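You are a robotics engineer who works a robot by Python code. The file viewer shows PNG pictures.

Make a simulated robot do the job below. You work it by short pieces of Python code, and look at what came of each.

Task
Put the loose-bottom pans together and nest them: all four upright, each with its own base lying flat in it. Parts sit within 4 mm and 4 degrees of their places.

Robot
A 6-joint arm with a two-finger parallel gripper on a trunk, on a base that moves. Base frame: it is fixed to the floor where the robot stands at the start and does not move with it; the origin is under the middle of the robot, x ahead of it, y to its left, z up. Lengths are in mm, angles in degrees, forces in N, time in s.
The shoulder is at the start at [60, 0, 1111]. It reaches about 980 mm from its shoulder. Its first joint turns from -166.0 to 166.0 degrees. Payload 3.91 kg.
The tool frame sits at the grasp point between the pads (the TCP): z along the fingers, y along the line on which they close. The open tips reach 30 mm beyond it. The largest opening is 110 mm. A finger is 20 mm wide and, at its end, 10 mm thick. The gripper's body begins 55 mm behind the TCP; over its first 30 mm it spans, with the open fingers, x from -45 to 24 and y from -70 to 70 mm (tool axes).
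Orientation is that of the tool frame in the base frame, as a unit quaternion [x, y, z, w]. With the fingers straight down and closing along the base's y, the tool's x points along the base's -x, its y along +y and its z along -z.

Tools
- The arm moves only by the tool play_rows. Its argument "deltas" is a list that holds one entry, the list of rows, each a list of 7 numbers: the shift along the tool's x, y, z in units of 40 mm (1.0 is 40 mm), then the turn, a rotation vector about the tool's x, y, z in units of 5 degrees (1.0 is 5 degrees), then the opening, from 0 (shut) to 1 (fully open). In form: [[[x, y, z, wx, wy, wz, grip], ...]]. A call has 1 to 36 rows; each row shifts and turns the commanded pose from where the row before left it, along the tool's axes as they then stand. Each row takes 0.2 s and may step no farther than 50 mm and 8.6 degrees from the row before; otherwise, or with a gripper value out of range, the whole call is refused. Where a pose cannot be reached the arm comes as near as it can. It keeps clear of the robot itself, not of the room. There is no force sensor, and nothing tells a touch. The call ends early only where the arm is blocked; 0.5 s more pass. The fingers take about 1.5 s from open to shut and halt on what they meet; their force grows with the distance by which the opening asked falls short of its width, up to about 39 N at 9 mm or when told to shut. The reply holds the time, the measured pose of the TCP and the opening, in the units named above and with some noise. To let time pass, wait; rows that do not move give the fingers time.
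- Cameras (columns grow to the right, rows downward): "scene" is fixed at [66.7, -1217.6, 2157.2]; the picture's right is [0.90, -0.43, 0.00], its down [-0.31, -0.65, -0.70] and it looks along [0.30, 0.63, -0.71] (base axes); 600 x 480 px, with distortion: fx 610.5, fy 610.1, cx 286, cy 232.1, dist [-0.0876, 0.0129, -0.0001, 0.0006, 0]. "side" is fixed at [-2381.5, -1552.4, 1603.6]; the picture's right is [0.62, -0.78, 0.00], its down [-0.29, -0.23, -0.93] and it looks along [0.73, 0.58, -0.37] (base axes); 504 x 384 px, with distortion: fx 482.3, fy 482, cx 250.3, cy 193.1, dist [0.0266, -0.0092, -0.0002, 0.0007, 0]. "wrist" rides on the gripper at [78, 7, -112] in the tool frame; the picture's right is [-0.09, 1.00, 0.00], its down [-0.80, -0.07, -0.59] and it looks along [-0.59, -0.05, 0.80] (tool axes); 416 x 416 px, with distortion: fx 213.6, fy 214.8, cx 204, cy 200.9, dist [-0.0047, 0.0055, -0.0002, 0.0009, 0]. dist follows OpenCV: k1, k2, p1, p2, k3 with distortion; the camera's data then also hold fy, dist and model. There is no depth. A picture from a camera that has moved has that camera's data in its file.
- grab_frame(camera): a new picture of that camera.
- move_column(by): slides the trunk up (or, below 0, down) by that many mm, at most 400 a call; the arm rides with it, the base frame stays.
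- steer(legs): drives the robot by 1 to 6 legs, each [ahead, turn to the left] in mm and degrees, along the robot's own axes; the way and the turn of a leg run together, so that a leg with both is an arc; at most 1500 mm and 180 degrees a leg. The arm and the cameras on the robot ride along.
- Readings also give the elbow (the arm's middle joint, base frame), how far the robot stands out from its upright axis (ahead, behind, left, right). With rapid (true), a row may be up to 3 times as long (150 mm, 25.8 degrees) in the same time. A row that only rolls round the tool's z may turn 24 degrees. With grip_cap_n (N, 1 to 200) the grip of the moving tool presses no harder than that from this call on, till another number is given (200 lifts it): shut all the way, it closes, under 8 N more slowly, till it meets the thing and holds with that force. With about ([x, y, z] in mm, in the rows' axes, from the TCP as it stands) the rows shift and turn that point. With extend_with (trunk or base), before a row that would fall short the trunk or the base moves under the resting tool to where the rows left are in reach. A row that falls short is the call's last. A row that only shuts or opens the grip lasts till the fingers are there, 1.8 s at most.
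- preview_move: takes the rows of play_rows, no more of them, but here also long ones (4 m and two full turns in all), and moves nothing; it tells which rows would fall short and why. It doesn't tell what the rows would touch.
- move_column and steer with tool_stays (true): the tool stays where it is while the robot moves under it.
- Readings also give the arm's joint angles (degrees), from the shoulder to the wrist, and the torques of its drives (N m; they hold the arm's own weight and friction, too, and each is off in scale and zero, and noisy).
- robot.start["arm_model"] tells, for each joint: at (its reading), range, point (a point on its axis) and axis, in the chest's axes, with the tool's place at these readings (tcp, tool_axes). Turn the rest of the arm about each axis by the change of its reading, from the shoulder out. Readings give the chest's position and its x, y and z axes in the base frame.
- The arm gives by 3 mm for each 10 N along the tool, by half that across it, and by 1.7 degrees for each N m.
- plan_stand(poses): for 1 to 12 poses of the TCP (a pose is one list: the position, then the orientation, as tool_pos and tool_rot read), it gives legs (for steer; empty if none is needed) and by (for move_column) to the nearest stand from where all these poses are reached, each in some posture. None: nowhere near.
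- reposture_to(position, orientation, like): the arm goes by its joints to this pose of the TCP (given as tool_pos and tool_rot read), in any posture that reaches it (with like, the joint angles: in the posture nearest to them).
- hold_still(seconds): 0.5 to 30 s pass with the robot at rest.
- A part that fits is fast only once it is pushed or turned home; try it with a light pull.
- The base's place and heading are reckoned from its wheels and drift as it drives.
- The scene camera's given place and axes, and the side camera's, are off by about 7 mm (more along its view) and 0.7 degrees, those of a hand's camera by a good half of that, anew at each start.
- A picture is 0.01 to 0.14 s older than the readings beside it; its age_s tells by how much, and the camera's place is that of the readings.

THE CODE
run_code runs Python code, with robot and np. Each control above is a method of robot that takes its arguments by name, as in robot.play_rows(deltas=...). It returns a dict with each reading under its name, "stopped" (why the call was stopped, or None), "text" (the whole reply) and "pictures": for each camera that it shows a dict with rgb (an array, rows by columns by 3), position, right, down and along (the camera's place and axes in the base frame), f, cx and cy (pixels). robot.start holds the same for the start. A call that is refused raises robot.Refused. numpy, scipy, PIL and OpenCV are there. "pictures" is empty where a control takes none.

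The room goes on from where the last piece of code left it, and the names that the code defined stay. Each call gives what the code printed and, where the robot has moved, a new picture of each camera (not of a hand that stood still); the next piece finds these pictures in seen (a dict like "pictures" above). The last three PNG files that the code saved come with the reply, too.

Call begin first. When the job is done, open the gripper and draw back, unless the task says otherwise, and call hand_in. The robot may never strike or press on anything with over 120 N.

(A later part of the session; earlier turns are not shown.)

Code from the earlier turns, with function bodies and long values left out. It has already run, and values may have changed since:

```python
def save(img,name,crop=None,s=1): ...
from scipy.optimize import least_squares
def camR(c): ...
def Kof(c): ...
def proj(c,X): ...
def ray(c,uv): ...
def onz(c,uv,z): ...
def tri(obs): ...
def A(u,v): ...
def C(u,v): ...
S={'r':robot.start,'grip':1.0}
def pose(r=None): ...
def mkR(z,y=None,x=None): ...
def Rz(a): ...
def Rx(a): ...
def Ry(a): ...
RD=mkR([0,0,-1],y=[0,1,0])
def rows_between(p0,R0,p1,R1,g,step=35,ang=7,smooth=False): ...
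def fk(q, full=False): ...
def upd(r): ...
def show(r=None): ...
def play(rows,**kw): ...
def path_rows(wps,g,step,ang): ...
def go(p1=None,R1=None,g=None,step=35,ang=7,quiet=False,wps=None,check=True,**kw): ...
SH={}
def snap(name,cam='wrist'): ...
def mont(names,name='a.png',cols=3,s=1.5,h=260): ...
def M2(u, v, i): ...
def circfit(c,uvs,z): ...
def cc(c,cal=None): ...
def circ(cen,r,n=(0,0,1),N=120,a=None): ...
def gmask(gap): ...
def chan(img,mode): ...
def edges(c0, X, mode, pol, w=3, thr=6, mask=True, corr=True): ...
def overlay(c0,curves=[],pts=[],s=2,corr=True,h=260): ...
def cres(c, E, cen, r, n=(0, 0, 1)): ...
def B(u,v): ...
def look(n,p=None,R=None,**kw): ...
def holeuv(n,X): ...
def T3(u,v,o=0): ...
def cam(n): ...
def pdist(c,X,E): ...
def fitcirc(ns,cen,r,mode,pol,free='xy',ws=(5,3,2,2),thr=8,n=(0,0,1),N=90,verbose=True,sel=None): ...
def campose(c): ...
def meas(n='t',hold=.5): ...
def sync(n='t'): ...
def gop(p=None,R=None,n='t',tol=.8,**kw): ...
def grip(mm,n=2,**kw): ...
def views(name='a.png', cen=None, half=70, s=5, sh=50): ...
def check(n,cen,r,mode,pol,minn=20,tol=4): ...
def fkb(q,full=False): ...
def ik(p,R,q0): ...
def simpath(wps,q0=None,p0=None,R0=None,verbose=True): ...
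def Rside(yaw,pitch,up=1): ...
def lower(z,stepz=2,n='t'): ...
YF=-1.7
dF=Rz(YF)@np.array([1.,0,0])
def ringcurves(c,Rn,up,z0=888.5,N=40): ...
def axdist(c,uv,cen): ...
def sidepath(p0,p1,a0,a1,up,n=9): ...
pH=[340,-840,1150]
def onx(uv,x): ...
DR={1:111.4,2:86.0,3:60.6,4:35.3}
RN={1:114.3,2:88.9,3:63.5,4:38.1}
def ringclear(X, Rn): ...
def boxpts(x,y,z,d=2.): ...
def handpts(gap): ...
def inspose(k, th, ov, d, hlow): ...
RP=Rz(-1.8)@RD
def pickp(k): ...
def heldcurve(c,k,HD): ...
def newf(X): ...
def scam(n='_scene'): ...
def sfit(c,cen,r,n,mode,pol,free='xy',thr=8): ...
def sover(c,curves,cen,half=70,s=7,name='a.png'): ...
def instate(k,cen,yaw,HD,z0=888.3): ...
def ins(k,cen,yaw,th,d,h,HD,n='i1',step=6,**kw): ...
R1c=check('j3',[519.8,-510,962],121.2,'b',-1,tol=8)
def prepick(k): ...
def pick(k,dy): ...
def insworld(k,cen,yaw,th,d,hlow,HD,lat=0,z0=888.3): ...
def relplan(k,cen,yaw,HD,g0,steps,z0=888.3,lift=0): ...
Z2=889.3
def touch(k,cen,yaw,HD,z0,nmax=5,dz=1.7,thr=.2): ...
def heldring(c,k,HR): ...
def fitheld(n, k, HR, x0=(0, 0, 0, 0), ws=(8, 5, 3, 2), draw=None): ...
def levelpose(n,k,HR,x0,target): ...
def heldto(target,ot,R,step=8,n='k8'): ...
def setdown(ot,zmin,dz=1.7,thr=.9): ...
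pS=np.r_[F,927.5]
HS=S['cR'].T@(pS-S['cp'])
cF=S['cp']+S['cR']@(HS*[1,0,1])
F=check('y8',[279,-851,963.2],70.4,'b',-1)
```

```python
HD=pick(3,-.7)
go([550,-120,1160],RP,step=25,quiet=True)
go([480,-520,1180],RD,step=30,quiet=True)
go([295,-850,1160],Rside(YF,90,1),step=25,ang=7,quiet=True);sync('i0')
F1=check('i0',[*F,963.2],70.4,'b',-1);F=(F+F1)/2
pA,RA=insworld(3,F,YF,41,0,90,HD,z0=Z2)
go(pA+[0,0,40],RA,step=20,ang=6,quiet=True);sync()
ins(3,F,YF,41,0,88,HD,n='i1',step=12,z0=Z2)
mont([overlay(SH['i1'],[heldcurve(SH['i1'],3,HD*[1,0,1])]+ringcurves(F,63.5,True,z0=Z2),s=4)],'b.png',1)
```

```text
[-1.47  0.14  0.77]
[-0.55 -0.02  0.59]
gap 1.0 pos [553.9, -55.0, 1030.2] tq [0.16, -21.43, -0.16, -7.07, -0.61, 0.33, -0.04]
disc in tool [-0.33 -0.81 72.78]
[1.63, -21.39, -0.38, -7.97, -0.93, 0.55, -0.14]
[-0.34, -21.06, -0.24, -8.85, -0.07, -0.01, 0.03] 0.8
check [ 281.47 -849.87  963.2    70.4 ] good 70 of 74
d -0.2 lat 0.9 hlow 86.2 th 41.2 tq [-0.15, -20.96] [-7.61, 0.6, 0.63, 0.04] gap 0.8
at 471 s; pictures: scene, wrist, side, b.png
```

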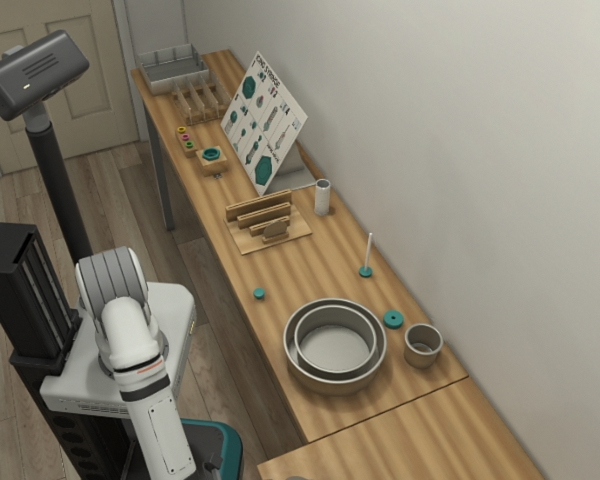

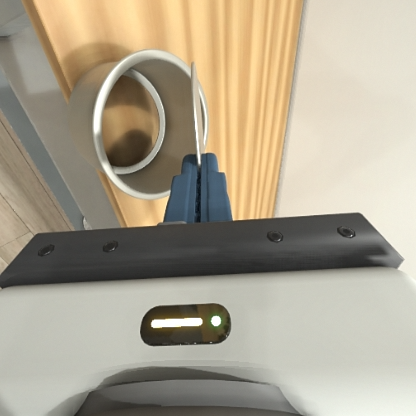

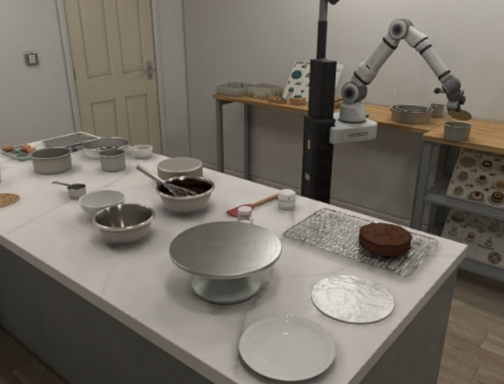

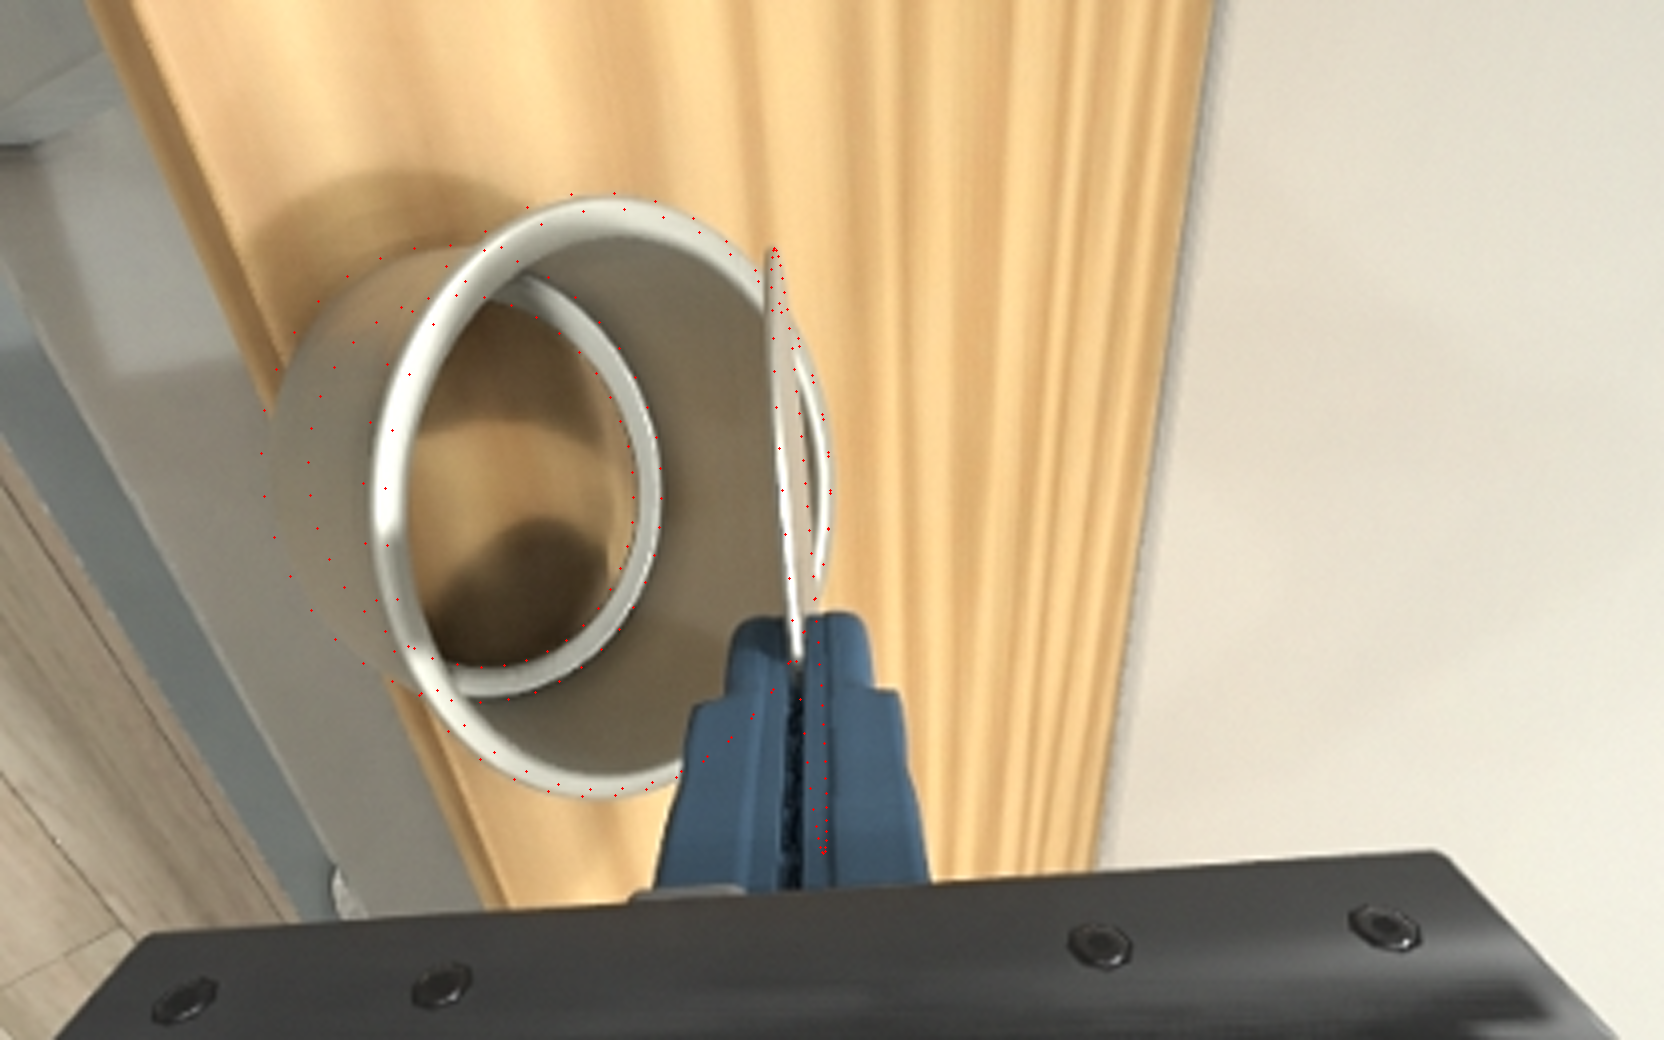

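```python
F=np.array([281.5,-850.8])
for d,h in((2,62),(2,42),(3,26),(5,15)): ins(3,F,YF,41,d,h,HD,z0=Z2)
ins(3,F,YF,41,10,8,HD,step=3,z0=Z2)
print(touch(3,F,YF,HD,Z2,thr=.17))
mont([overlay(SH['i2'],ringcurves(F,63.5,True,z0=Z2),s=4)],'b.png',1)
```

```text
d 1.4 lat 0.6 hlow 61.9 th 40.8 tq [-0.26, -20.91] [-7.31, 0.57, 0.69, 0.04] gap 0.8
d 2.9 lat 0.4 hlow 42.0 th 40.8 tq [-0.16, -21.62] [-7.09, 0.53, 0.72, 0.04] gap 0.8
d 2.9 lat 0.7 hlow 26.5 th 41.0 tq [-0.09, -21.92] [-6.72, 0.49, 0.73, 0.03] gap 0.8
d 4.4 lat -0.9 hlow 14.8 th 41.3 tq [-0.06, -22.14] [-6.65, 0.48, 0.78, 0.02] gap 0.8
d 9.8 lat -0.4 hlow 8.9 th 40.9 tq [-0.21, -22.2] [-6.05, 0.42, 0.8, 0.0] gap 0.8
d 9.5 lat -0.9 hlow 6.6 th 41.0 tq [-0.22, -21.99] [-6.42, 0.43, 0.79, 0.04] gap 0.8
d 9.4 lat -0.4 hlow 6.0 th 41.0 tq [-0.2, -22.47] [-6.34, 0.47, 0.76, 0.01] gap 0.8
d 10.0 lat -1.4 hlow 3.9 th 41.0 tq [-0.38, -22.42] [-6.16, 0.42, 0.85, 0.02] gap 0.8
d 10.7 lat -2.1 hlow 1.4 th 41.0 tq [-0.1, -22.33] [-6.54, 0.45, 0.77, 0.06] gap 0.8
d 10.5 lat -1.2 hlow 2.2 th 40.7 tq [-0.53, -21.02] [-5.74, 0.24, 0.53, 0.03] gap 0.8
True
at 483 s; pictures: scene, wrist, side, b.png
```

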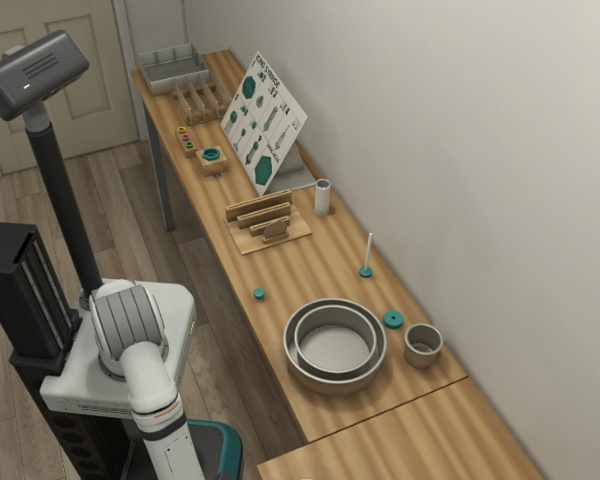

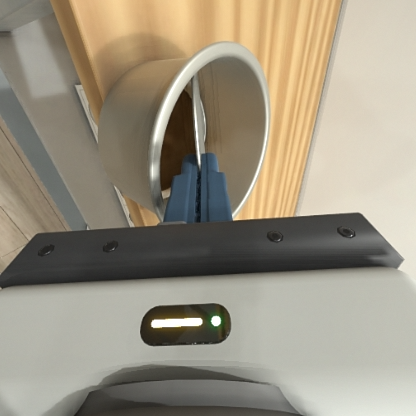

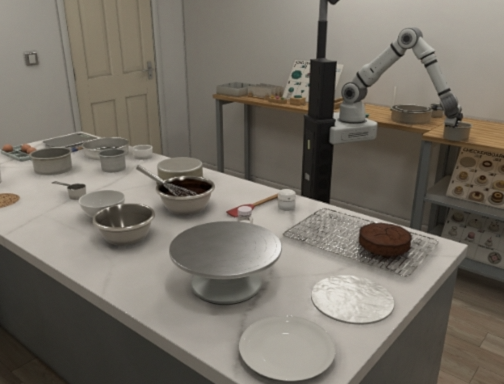

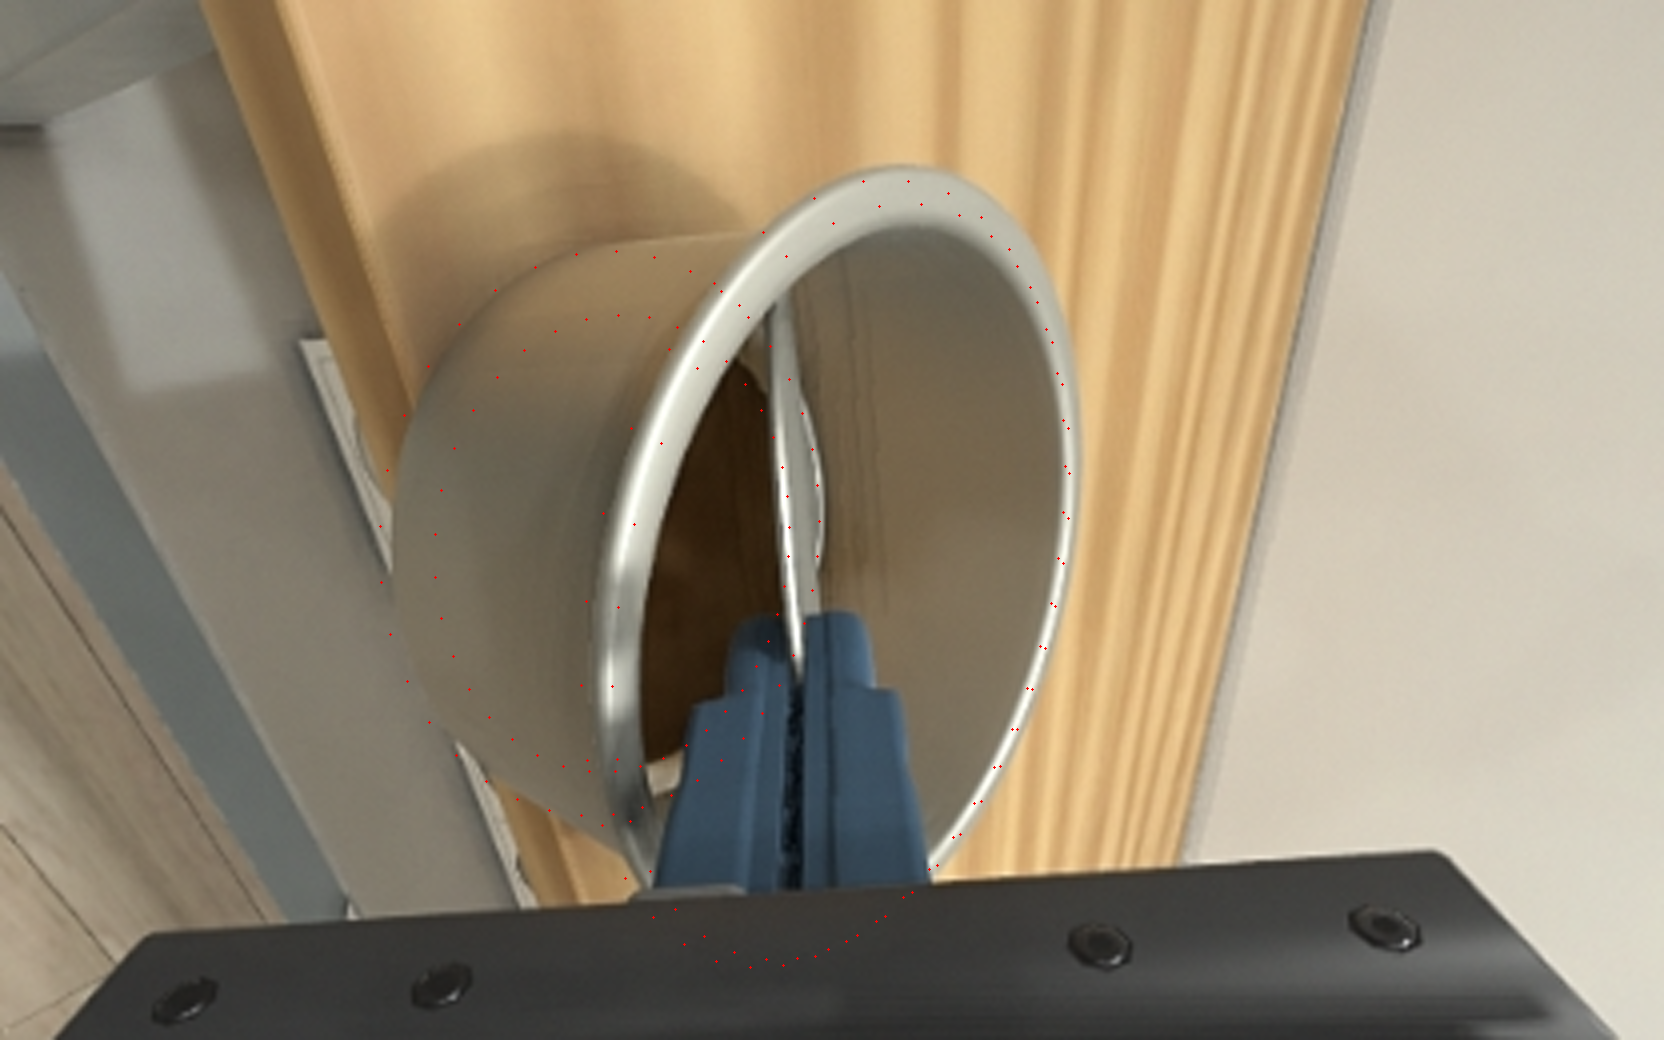

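```python
F=F+[1.8,1.2]
go(S['cp']+[0,0,2],quiet=True);sync();instate(3,F,YF,HD,Z2)
plan=relplan(3,F,YF,HD,7,[(41,7),(46,11),(53,15),(60,19),(67,23),(73,27)],z0=Z2,lift=1)
grip(7,n=3);snap('j0')
for p,R,g in plan[1:]:
    go(p,R,g=g/110,step=4,ang=3,quiet=True)
sync('j1');print(S['cp'],plan[-1][0],S['r']['joint torques'])
go(S['cp']-S['cR'][:,2]*30-dF*2,step=4,quiet=True);sync('j2')
go(S['cp']+[0,0,60],quiet=True)
gop([295,-851,1100],Rside(YF,90,1),n='j3',tol=3)
F=check('j3',[*(F+dF[:2]*3),963.3],70.4,'b',-1,tol=10)
mont([overlay(SH['j0']),overlay(SH['j1']),overlay(SH['j2']),overlay(SH['j3'],[circ([*F,Z2+3.2],60.6,N=40)])],'b.png',2)
```

```text
d 8.4 lat 0.4 hlow 3.1 th 41.0 tq [-0.21, -22.54] [-6.62, 0.46, 0.78, 0.05] gap 0.8
41 7 [ 236.77 -848.52  981.54] clr fingers 4.9 body 47.5
46 11 [ 239.16 -848.59  983.49] clr fingers 5.9 body 49.7
53 15 [ 242.33 -848.69  985.15] clr fingers 7.8 body 52.9
60 19 [ 245.8  -848.79  986.21] clr fingers 9.9 body 56.4
67 23 [ 249.49 -848.9   986.61] clr fingers 12.1 body 60.1
73 27 [ 253.01 -849.    986.5 ] clr fingers 12.9 body 63.3
gap 7.5 pos [236.6, -849.0, 980.0] tq [-0.22, -21.84, -0.3, -6.37, 0.42, 0.73, 0.03]
[ 253.25 -848.48  985.37] [ 253.01 -849.    986.5 ] [-0.44, -21.16, -0.35, -7.41, 0.2, 0.01, 0.0]
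at [ 294.9  -851.17 1099.61] e [-0.1  -0.17 -0.39] a [-0.35 -0.04 -0.03] gap 27.0 q [36.8, 26.8, 0.0, 92.2, -0.1, 60.7, 24.6]
check [ 283.66 -849.37  963.3    70.4 ] good 66 of 68
at 497 s; pictures: scene, wrist, side, b.png
```

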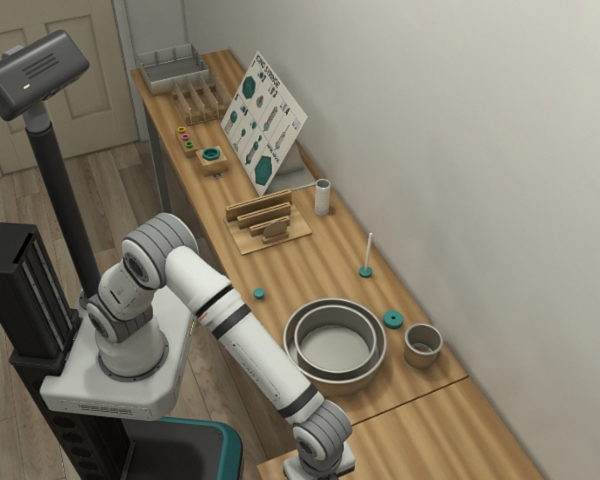

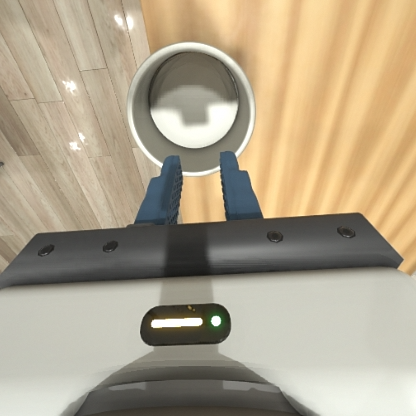

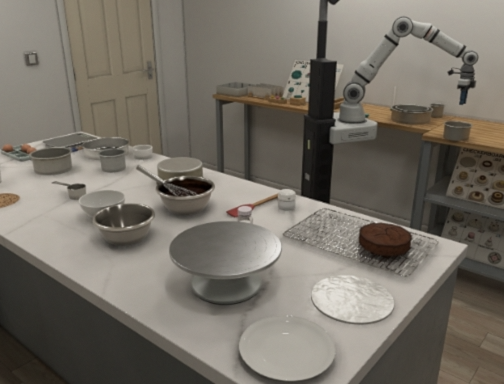

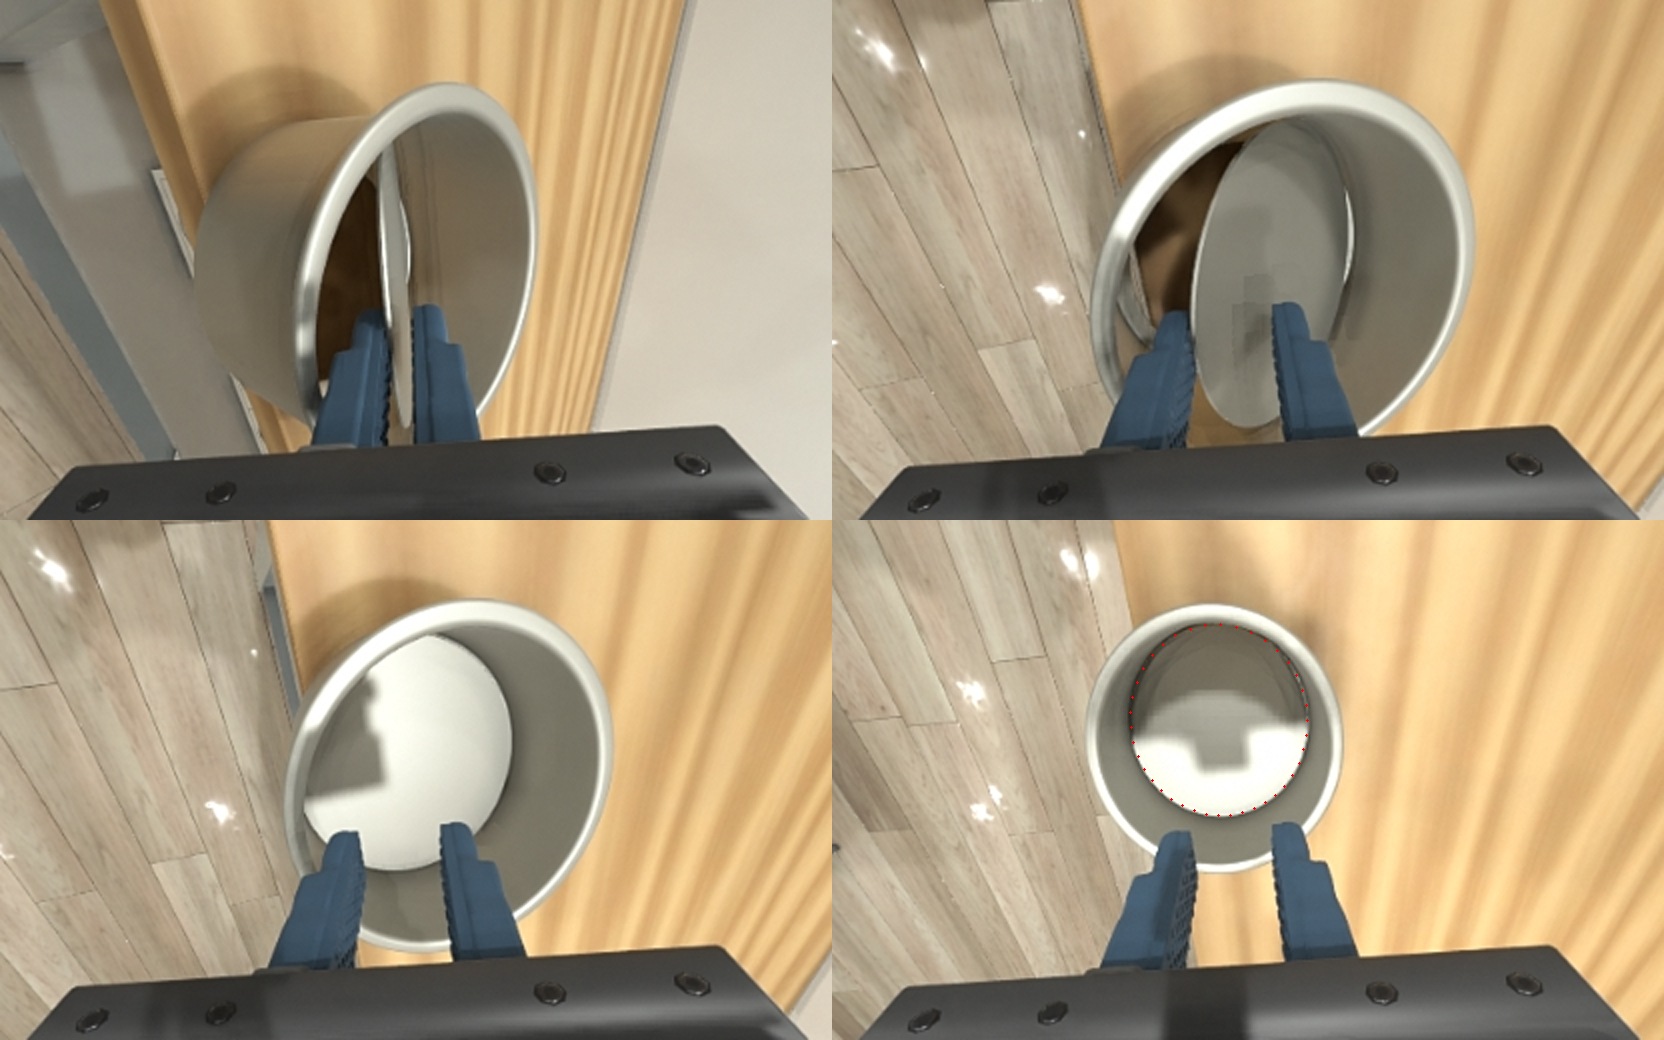

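```python
gop([305,-850,1070],Rside(-90,90,1),n='j4',tol=3,ang=8,g=1)
F=fitcirc(['j3','j4'],[*F,963.3],70.4,'b',-1,'xy')[:2]
go([300,-800,1070],Rside(0,90,1),g=28/110,ang=8,quiet=True)
go([F[0],F[1]+66.6,1030],RD,ang=8,quiet=True);sync('k0')
F1=check('k0',[*F,963.2],70.4,'b',-1)
go([F[0],F[1]+66.6,957],RD,step=12,quiet=True);sync('k1');print(S['cp']-[F[0],F[1]+66.6,957])
grip(0);sync('k2');HR=S['cR'].T@(np.r_[F,Z2]-S['cp']);print(HR)
go(S['cp']+[0,0,35],step=4,quiet=True);sync('k3');print(S['r']['joint torques'],S['r']['finger_gap'])
upd(robot.hold_still(seconds=2));sync('k5')
mont([overlay(SH['j4'],[circ([*F,Z2+3.2],60.6,N=40)])]+[fitheld(n,3,HR,x0=(a,0,0,0))[3] for n,a in(('k2',0),('k3',-3),('k5',-3))],'b.png',2)
```

```text
at [ 305.26 -849.94 1070.56] e [0.26 0.06 0.56] a [0.08 0.1  0.13] gap 109.7 q [35.8, 29.1, 0.0, 93.4, -0.1, 57.5, 113.8]
['j3', 'j4'] [ 283.61 -849.41  963.3    70.4 ] n 158 med 0.15
check [ 284.61 -849.57  963.2    70.4 ] good 56 of 67
[-0.45 -1.85 -0.71]
gap 7.4 pos [283.3, -784.5, 956.0] tq [-0.14, -19.83, -0.36, -5.35, -0.08, 0.32, 0.17]
[ -0.13 -63.57  68.56]
[-0.23, -20.39, -0.3, -7.98, -0.13, -0.12, -0.01] 7.5
held [ 0.6   0.72  0.97 -2.27] n 61 med 0.11 bottom centre [ 282.69 -849.48  892.74] axis [0.01 0.02 1.  ]
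held [-7.58 -0.47  0.06 -3.7 ] n 51 med 0.07 bottom centre [ 282.84 -836.32  917.77] axis [-0.01 -0.13  0.99]
held [-7.57 -0.5   0.04 -3.55] n 50 med 0.05 bottom centre [ 282.88 -836.36  917.52] axis [-0.01 -0.13  0.99]
at 516 s; pictures: scene, wrist, side, b.png
```

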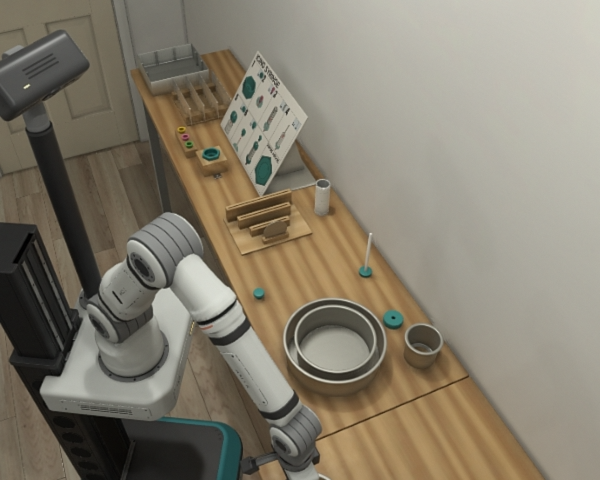

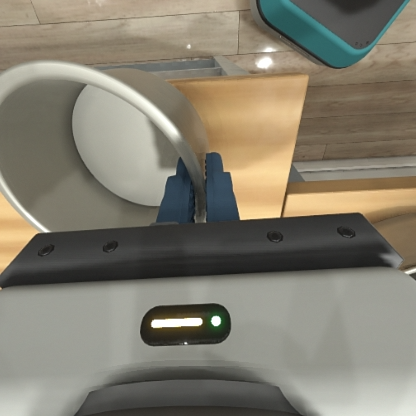

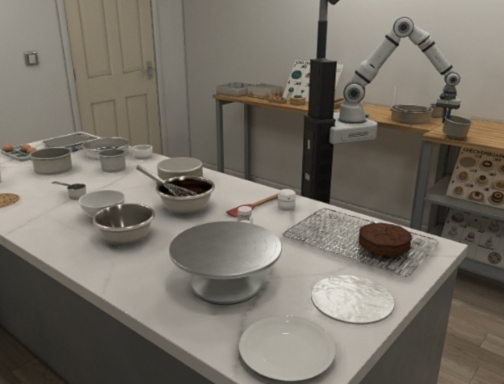

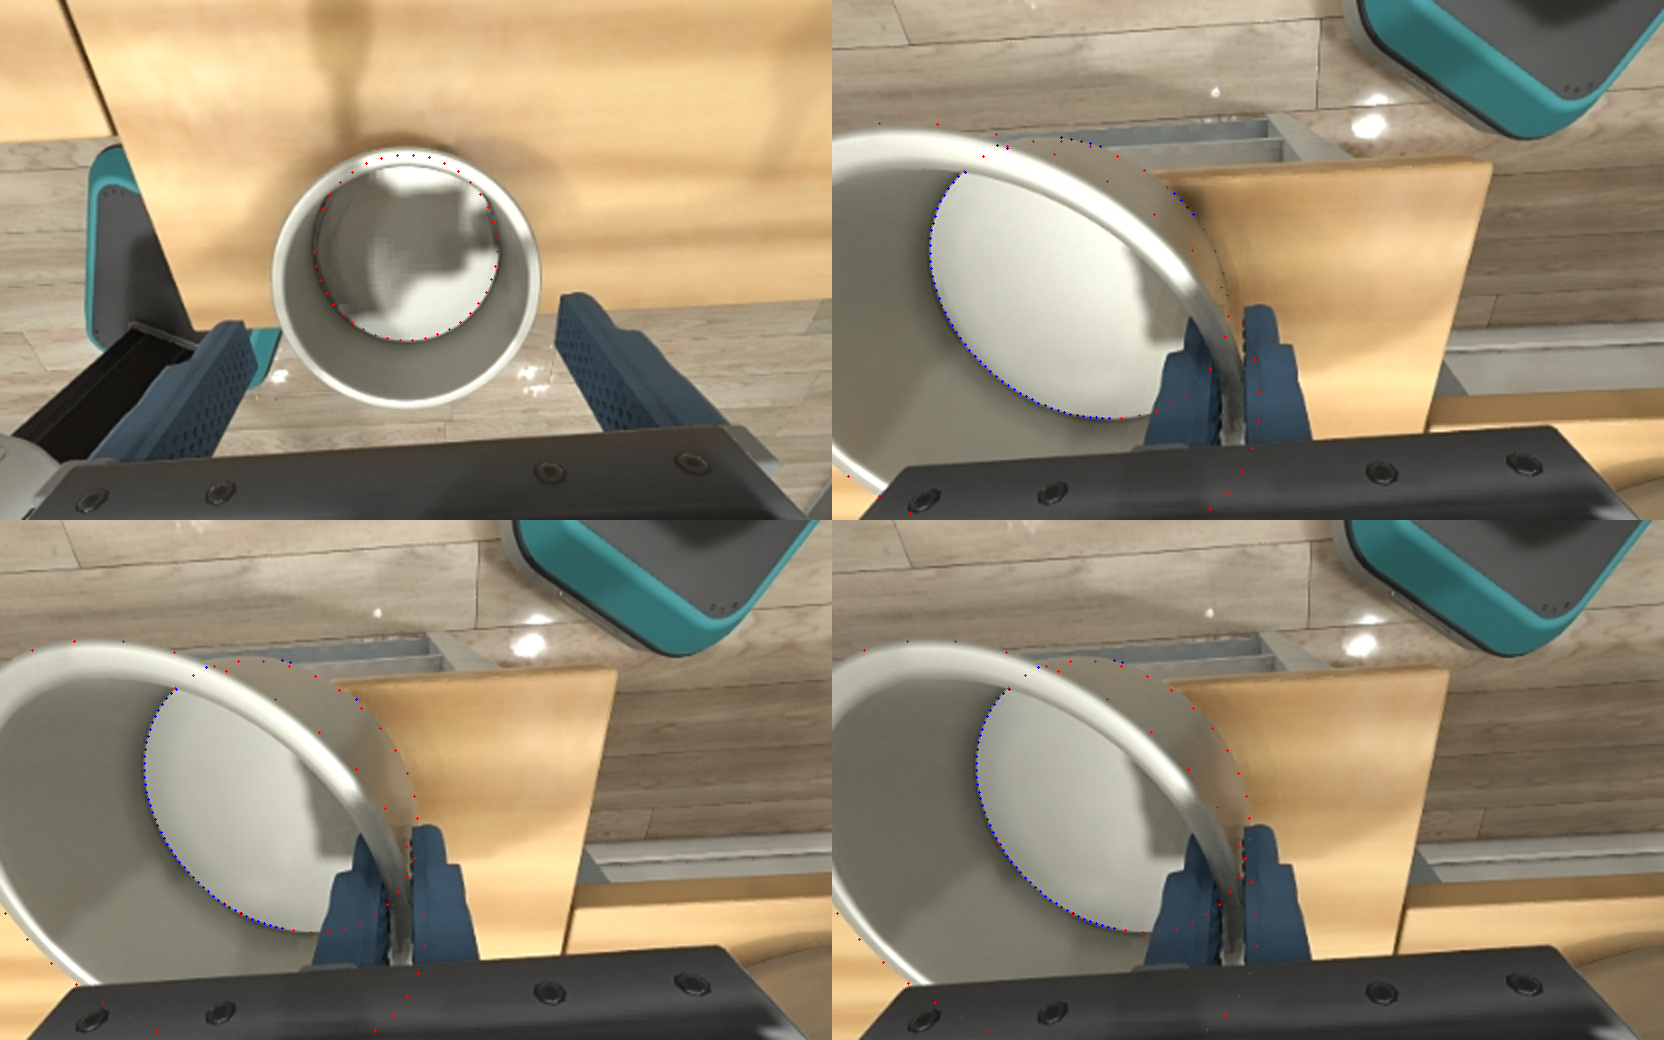

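```python
def fitheld(n,k,HR,x0=(0,0,0,0),ws=(8,5,3,2),draw=None):
    c0=SH[n];p,R=campose(c0);piv=np.array([0,0,HR[2]-73.7])
    def model(x):
        Q=Rx(x[0])@Ry(x[1]);o=piv+Q@(HR-piv)+[x[5],x[2],x[3]];return p+R@o,-R@Q[:,2]
    x=np.r_[x0,0,0][:6].astype(float)
    for w in ws:
        o,nn=model(x);E=edges(c0,circ(o+nn*2.6,DR[k]+x[4],nn,N=120),'g',-1,w=w,thr=8)
        E2=edges(c0,circ(o+nn*73.7,RN[k]+7.2,nn,N=120),'b',-1,w=w,thr=8)
        def f(x):
            o,nn=model(x);return np.r_[cres(cc(c0),E,o+nn*2.6,DR[k]+x[4],nn),.5*cres(cc(c0),E2,o+nn*73.7,RN[k]+7.2,nn) if len(E2) else [],x[1]/1,x[2]/1,x[3]/.7,x[4]/1,x[5]/1]
        s=least_squares(f,x,loss='soft_l1',f_scale=.5);x=s.x
    o,nn=model(x);print('held',x,'n',len(E),len(E2),'med',np.median(abs(s.fun)).round(2),'bottom centre',o,'axis',nn)
    im=overlay(c0,[circ(o+nn*h,r,nn,N=40) for h,r in[(2.6,DR[k]),(73.7,RN[k]+7.2)]],[E,E2] if len(E2) else [E])
    return x,o,nn,im
HR=np.array([-.2,-66.3,68.0])
im0=fitheld('k2',3,HR)[3]
pL,RL,xh,ot,im=levelpose('k5',3,HR,(-7,0,0,0),[*F,1010])
go(pL,RL,step=12,ang=2,quiet=True)
NC=np.array([520.6,-510.0])
go(pL+np.r_[NC-F,0],RL,step=20,quiet=True);sync('k6')
pL,RL,xh,ot,im=levelpose('k6',3,HR,xh,[*NC,982])
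go(pL,RL,step=10,quiet=True);sync('k7')
pL,RL,xh,ot,im=levelpose('k7',3,HR,xh,[*NC,982]);print(pL-S['cp'])
c=scam();o=S['cp']+S['cR']@ot
sfit(c,o+[0,0,73.7],70.4,(0,0,1),'b',-1);sfit(c,[*NC,962],121.2,(0,0,1),'b',-1);sfit(c,[*NC,965.2],95.8,(0,0,1),'b',-1)
_=sover(c,[circ(o+[0,0,73.7],70.4,N=50),circ([*NC,965.2],95.8,N=60)],np.r_[R1c,1000])
mont([im0,im],'b.png',2)
```

```text
held [-1.14  0.43 -0.66  0.03  2.27 -1.39] n 62 23 med 0.2 bottom centre [ 284.51 -851.62  889.04] axis [ 0.01 -0.01  1.  ]
held [-8.89 -1.19 -0.85 -0.1   2.67 -0.59] n 58 36 med 0.2 bottom centre [ 284.42 -838.05  913.03] axis [-0.02 -0.16  0.99]
held [-8.95 -0.8  -1.17 -0.16  2.58 -0.83] n 32 33 med 0.14 bottom centre [ 521.12 -509.59 1012.08] axis [ 0.01 -0.    1.  ]
held [-8.89 -0.81 -1.   -0.33  2.47 -0.76] n 37 31 med 0.17 bottom centre [ 521.18 -511.66  979.54] axis [ 0.01 -0.    1.  ]
[-1.29  1.73  2.19]
scene fit [ 519.92 -509.89 1053.49   70.4 ] delta [-1.55  1.83  0.    0.  ] n 93 med 0.18
scene fit [ 519.39 -509.85  962.    121.2 ] delta [-1.21  0.15  0.    0.  ] n 98 med 0.15
scene fit [ 520.   -510.58  965.2    95.8 ] delta [-0.6  -0.58  0.    0.  ] n 79 med 0.15
at 524 s; pictures: scene, wrist, side, a.png, b.png
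```

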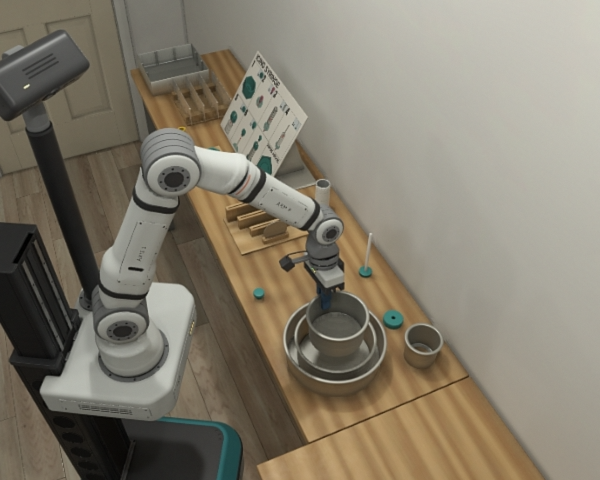

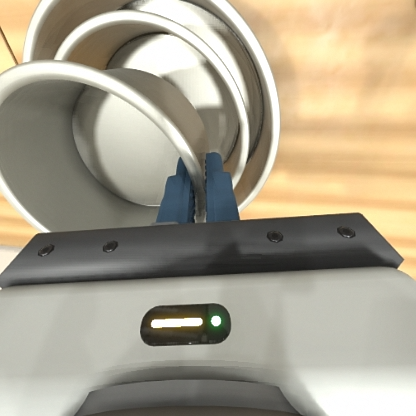

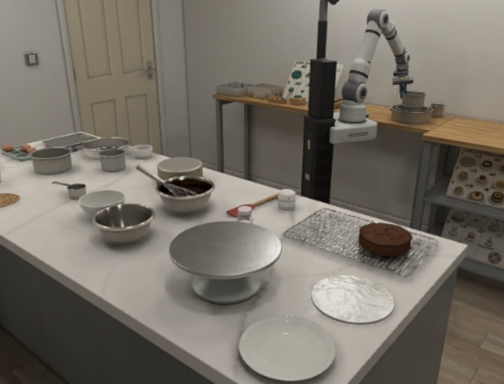

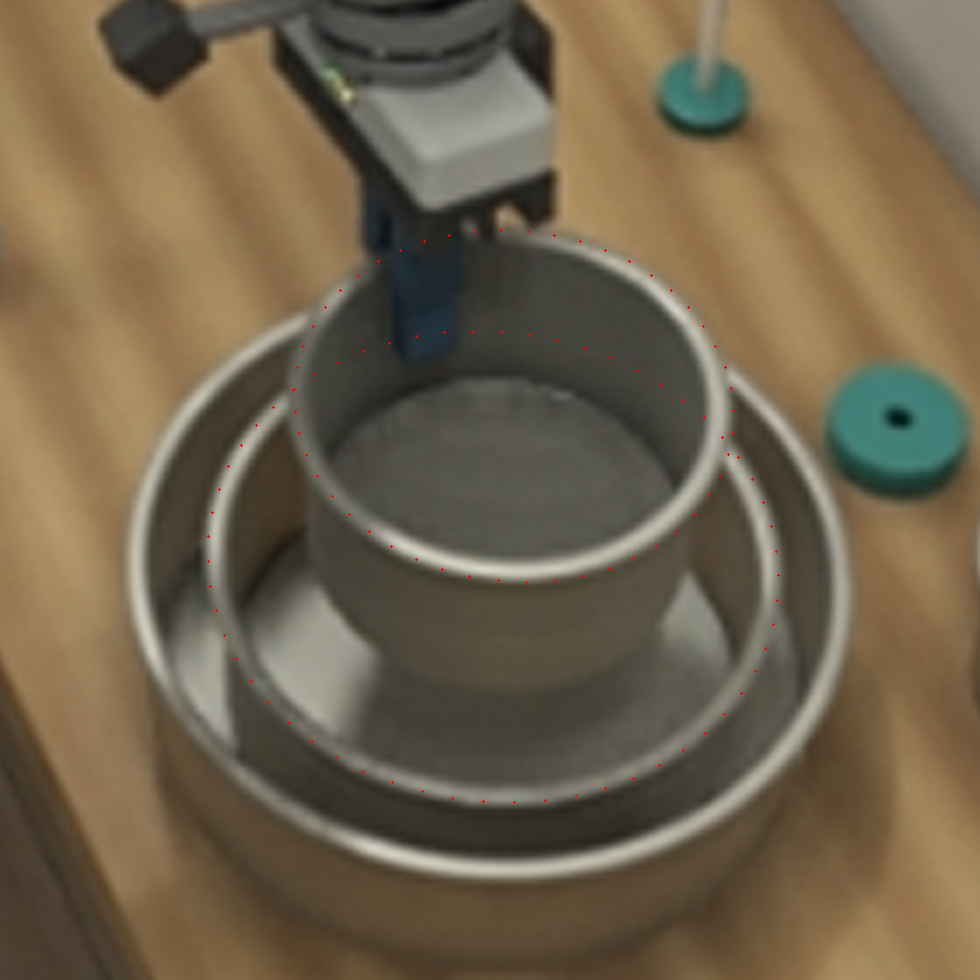

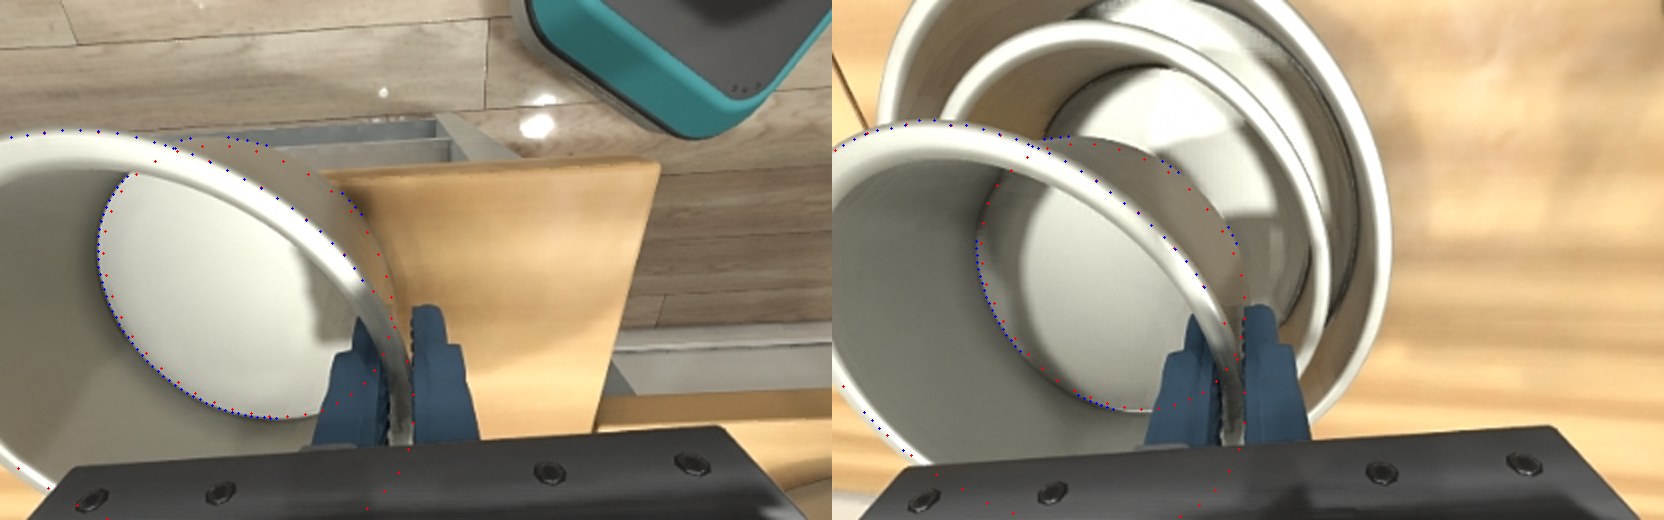

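```python
tg=NC+[.3,-.7]
heldto([*tg,940],ot,RL);heldto([*tg,903],ot,RL,step=6)
c=scam();o=S['cp']+S['cR']@ot
a=sfit(c,o+[0,0,73.7],70.4,(0,0,1),'b',-1);b=sfit(c,[*NC,965.2],95.8,(0,0,1),'b',-1);b1=sfit(c,[*NC,962],121.2,(0,0,1),'b',-1);print('offset',a[:2]-b[:2],a[:2]-b1[:2])
_=sover(c,[circ(a[:3],70.4,N=50),circ(b[:3],95.8,N=60)],np.r_[R1c,960])
```

```text
bottom [ 520.76 -510.68  940.81] tq [-0.11, -18.69, -0.47, -7.62, -0.34, 0.02, 0.04]
bottom [ 520.4  -511.09  903.54] tq [-0.25, -19.42, -0.23, -7.02, -0.28, 0.05, 0.01]
scene fit [ 518.17 -510.4   977.24   70.4 ] delta [-2.23  0.69  0.    0.  ] n 106 med 0.25
scene fit [ 520.27 -510.22  965.2    95.8 ] delta [-0.33 -0.22  0.    0.  ] n 102 med 0.27
scene fit [ 519.55 -509.73  962.    121.2 ] delta [-1.05  0.27  0.    0.  ] n 109 med 0.2
offset [-2.1  -0.18] [-1.38 -0.68]
at 528 s; pictures: scene, wrist, side, a.png
```

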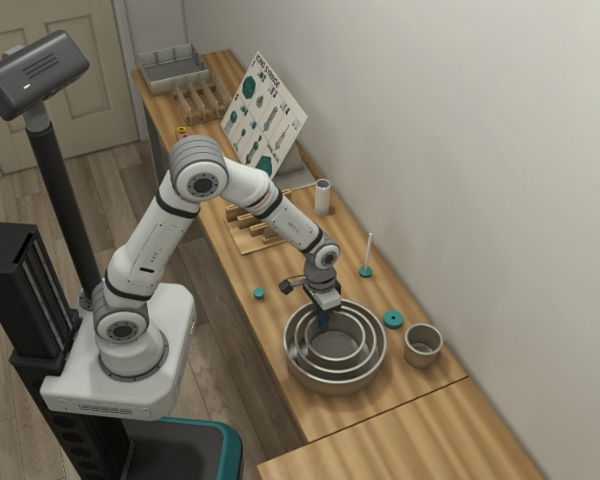

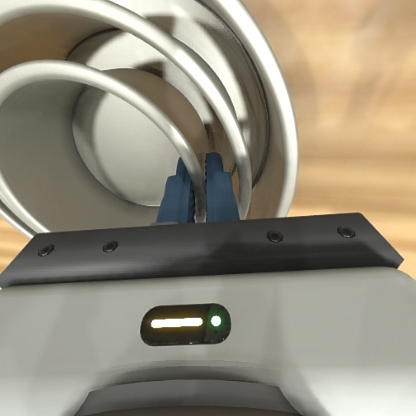

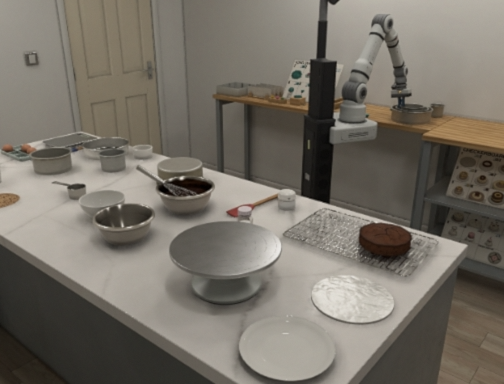

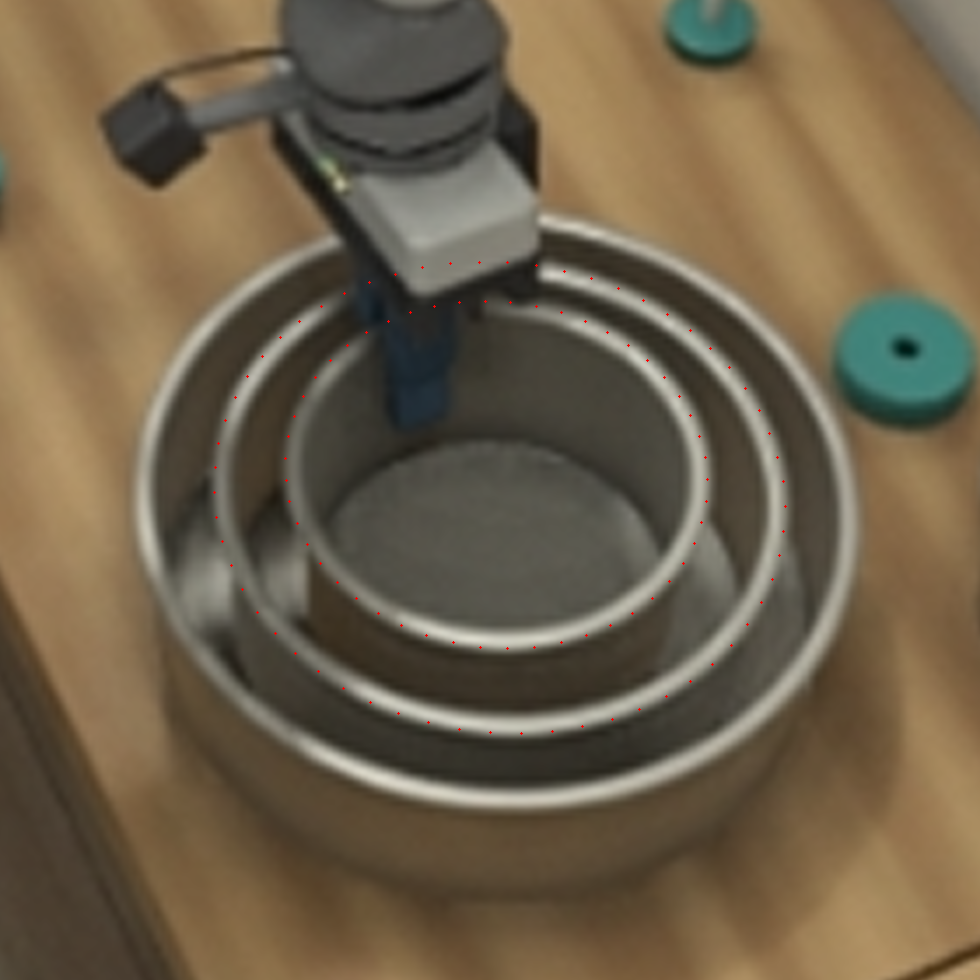

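```python
go(S['cp']+[1.7,0,-3.5],quiet=True);sync();print(S['cp']+S['cR']@ot,S['r']['joint torques'])
setdown(ot,891.5)
c=scam();a=sfit(c,[*NC,968.4],70.4,(0,0,1),'b',-1);b=sfit(c,[*NC,965.2],95.8,(0,0,1),'b',-1);b1=sfit(c,[*NC,962],121.2,(0,0,1),'b',-1);print('offset',a[:2]-b[:2],a[:2]-b1[:2])
```

```text
[ 522.91 -510.93  899.85] [-0.25, -19.2, -0.44, -6.84, -0.32, 0.02, 0.05]
bottom [ 522.24 -511.16  897.62] tq [-0.26, -19.66, -0.35, -6.93, -0.29, 0.08, 0.01]
bottom [ 521.62 -510.99  896.48] tq [-0.05, -18.5, -0.18, -5.71, -0.17, -0.03, 0.01]
bottom [ 521.63 -510.58  897.05] tq [-0.12, -16.99, -0.37, -5.17, -0.03, 0.18, 0.03]
scene fit [ 520.81 -508.59  968.4    70.4 ] delta [0.21 1.41 0.   0.  ] n 106 med 0.23
scene fit [ 520.24 -510.22  965.2    95.8 ] delta [-0.36 -0.22  0.    0.  ] n 102 med 0.27
scene fit [ 519.56 -509.73  962.    121.2 ] delta [-1.04  0.27  0.    0.  ] n 109 med 0.2
offset [0.57 1.63] [1.25 1.13]
at 532 s; pictures: scene, wrist, side
```

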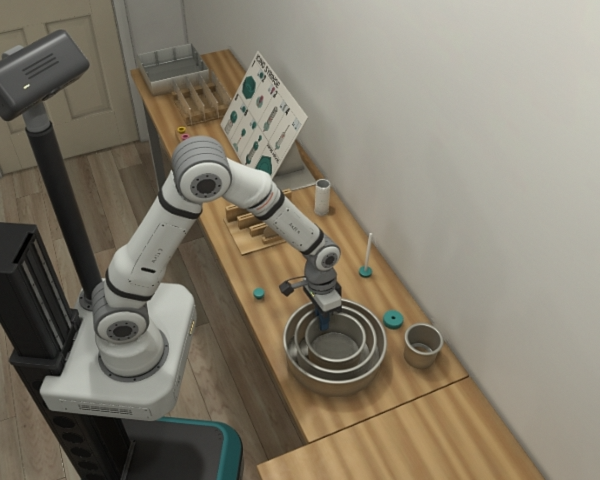

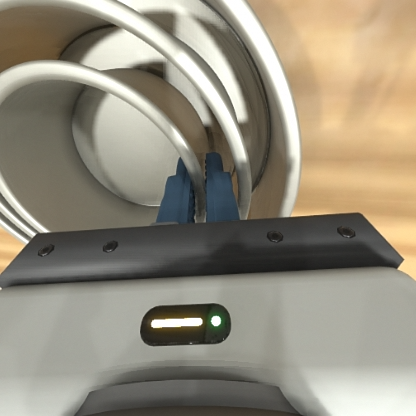

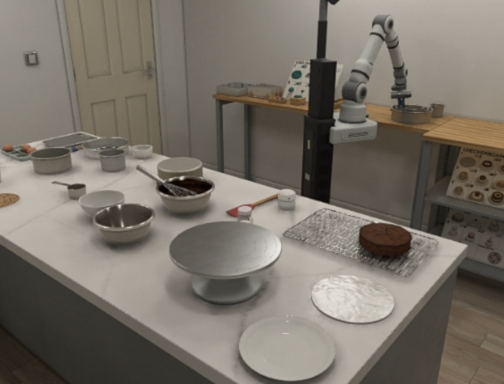

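```python
go(S['cp']+[0,0,2.5],quiet=True);sync()
grip(14,n=3);sync('l0');print(S['cp'])
go(S['cp']-S['cR'][:,2]*45,step=5,quiet=True);sync('l1')
go(S['cp']+[0,0,60],quiet=True)
gop([530,-510,1150],RD,g=1,n='l2',tol=3)
gop([520,-520,1150],Rz(-110)@RD,n='l3',tol=3,ang=8)
for r,z in((121.2,962),(95.8,966),(70.4,970)): fitcirc(['l2','l3'],[*NC,z],r,'b',-1,'xyzr',ws=(3,2,2))
mont([overlay(SH[n],[circ([*NC,900.5],60.8,N=40)],s=3) for n in('l2','l3')],'b.png',1)
```

```text
gap 14.4 pos [520.6, -445.9, 964.4] tq [-0.35, -18.79, -0.24, -6.26, -0.27, 0.04, 0.05]
[ 519.99 -445.76  964.39]
at [ 530.6  -508.57 1150.97] e [0.6  1.43 0.97] a [0.03 0.1  0.03] gap 109.9 q [-9.7, 14.3, 0.0, 102.5, 0.0, 63.3, -20.7]
at [ 520.67 -519.99 1148.63] e [ 0.67  0.01 -1.37] a [-0.07 -0.13 -0.01] gap 109.9 q [-7.9, 13.7, 0.0, 103.8, 0.1, 62.3, 87.5]
['l2', 'l3'] [ 519.45 -510.14  962.91  121.18] n 136 med 0.3
['l2', 'l3'] [ 520.3  -510.49  968.78   95.71] n 165 med 0.32
['l2', 'l3'] [ 520.59 -511.38  974.34   69.67] n 179 med 0.41
at 544 s; pictures: scene, wrist, side, b.png
```

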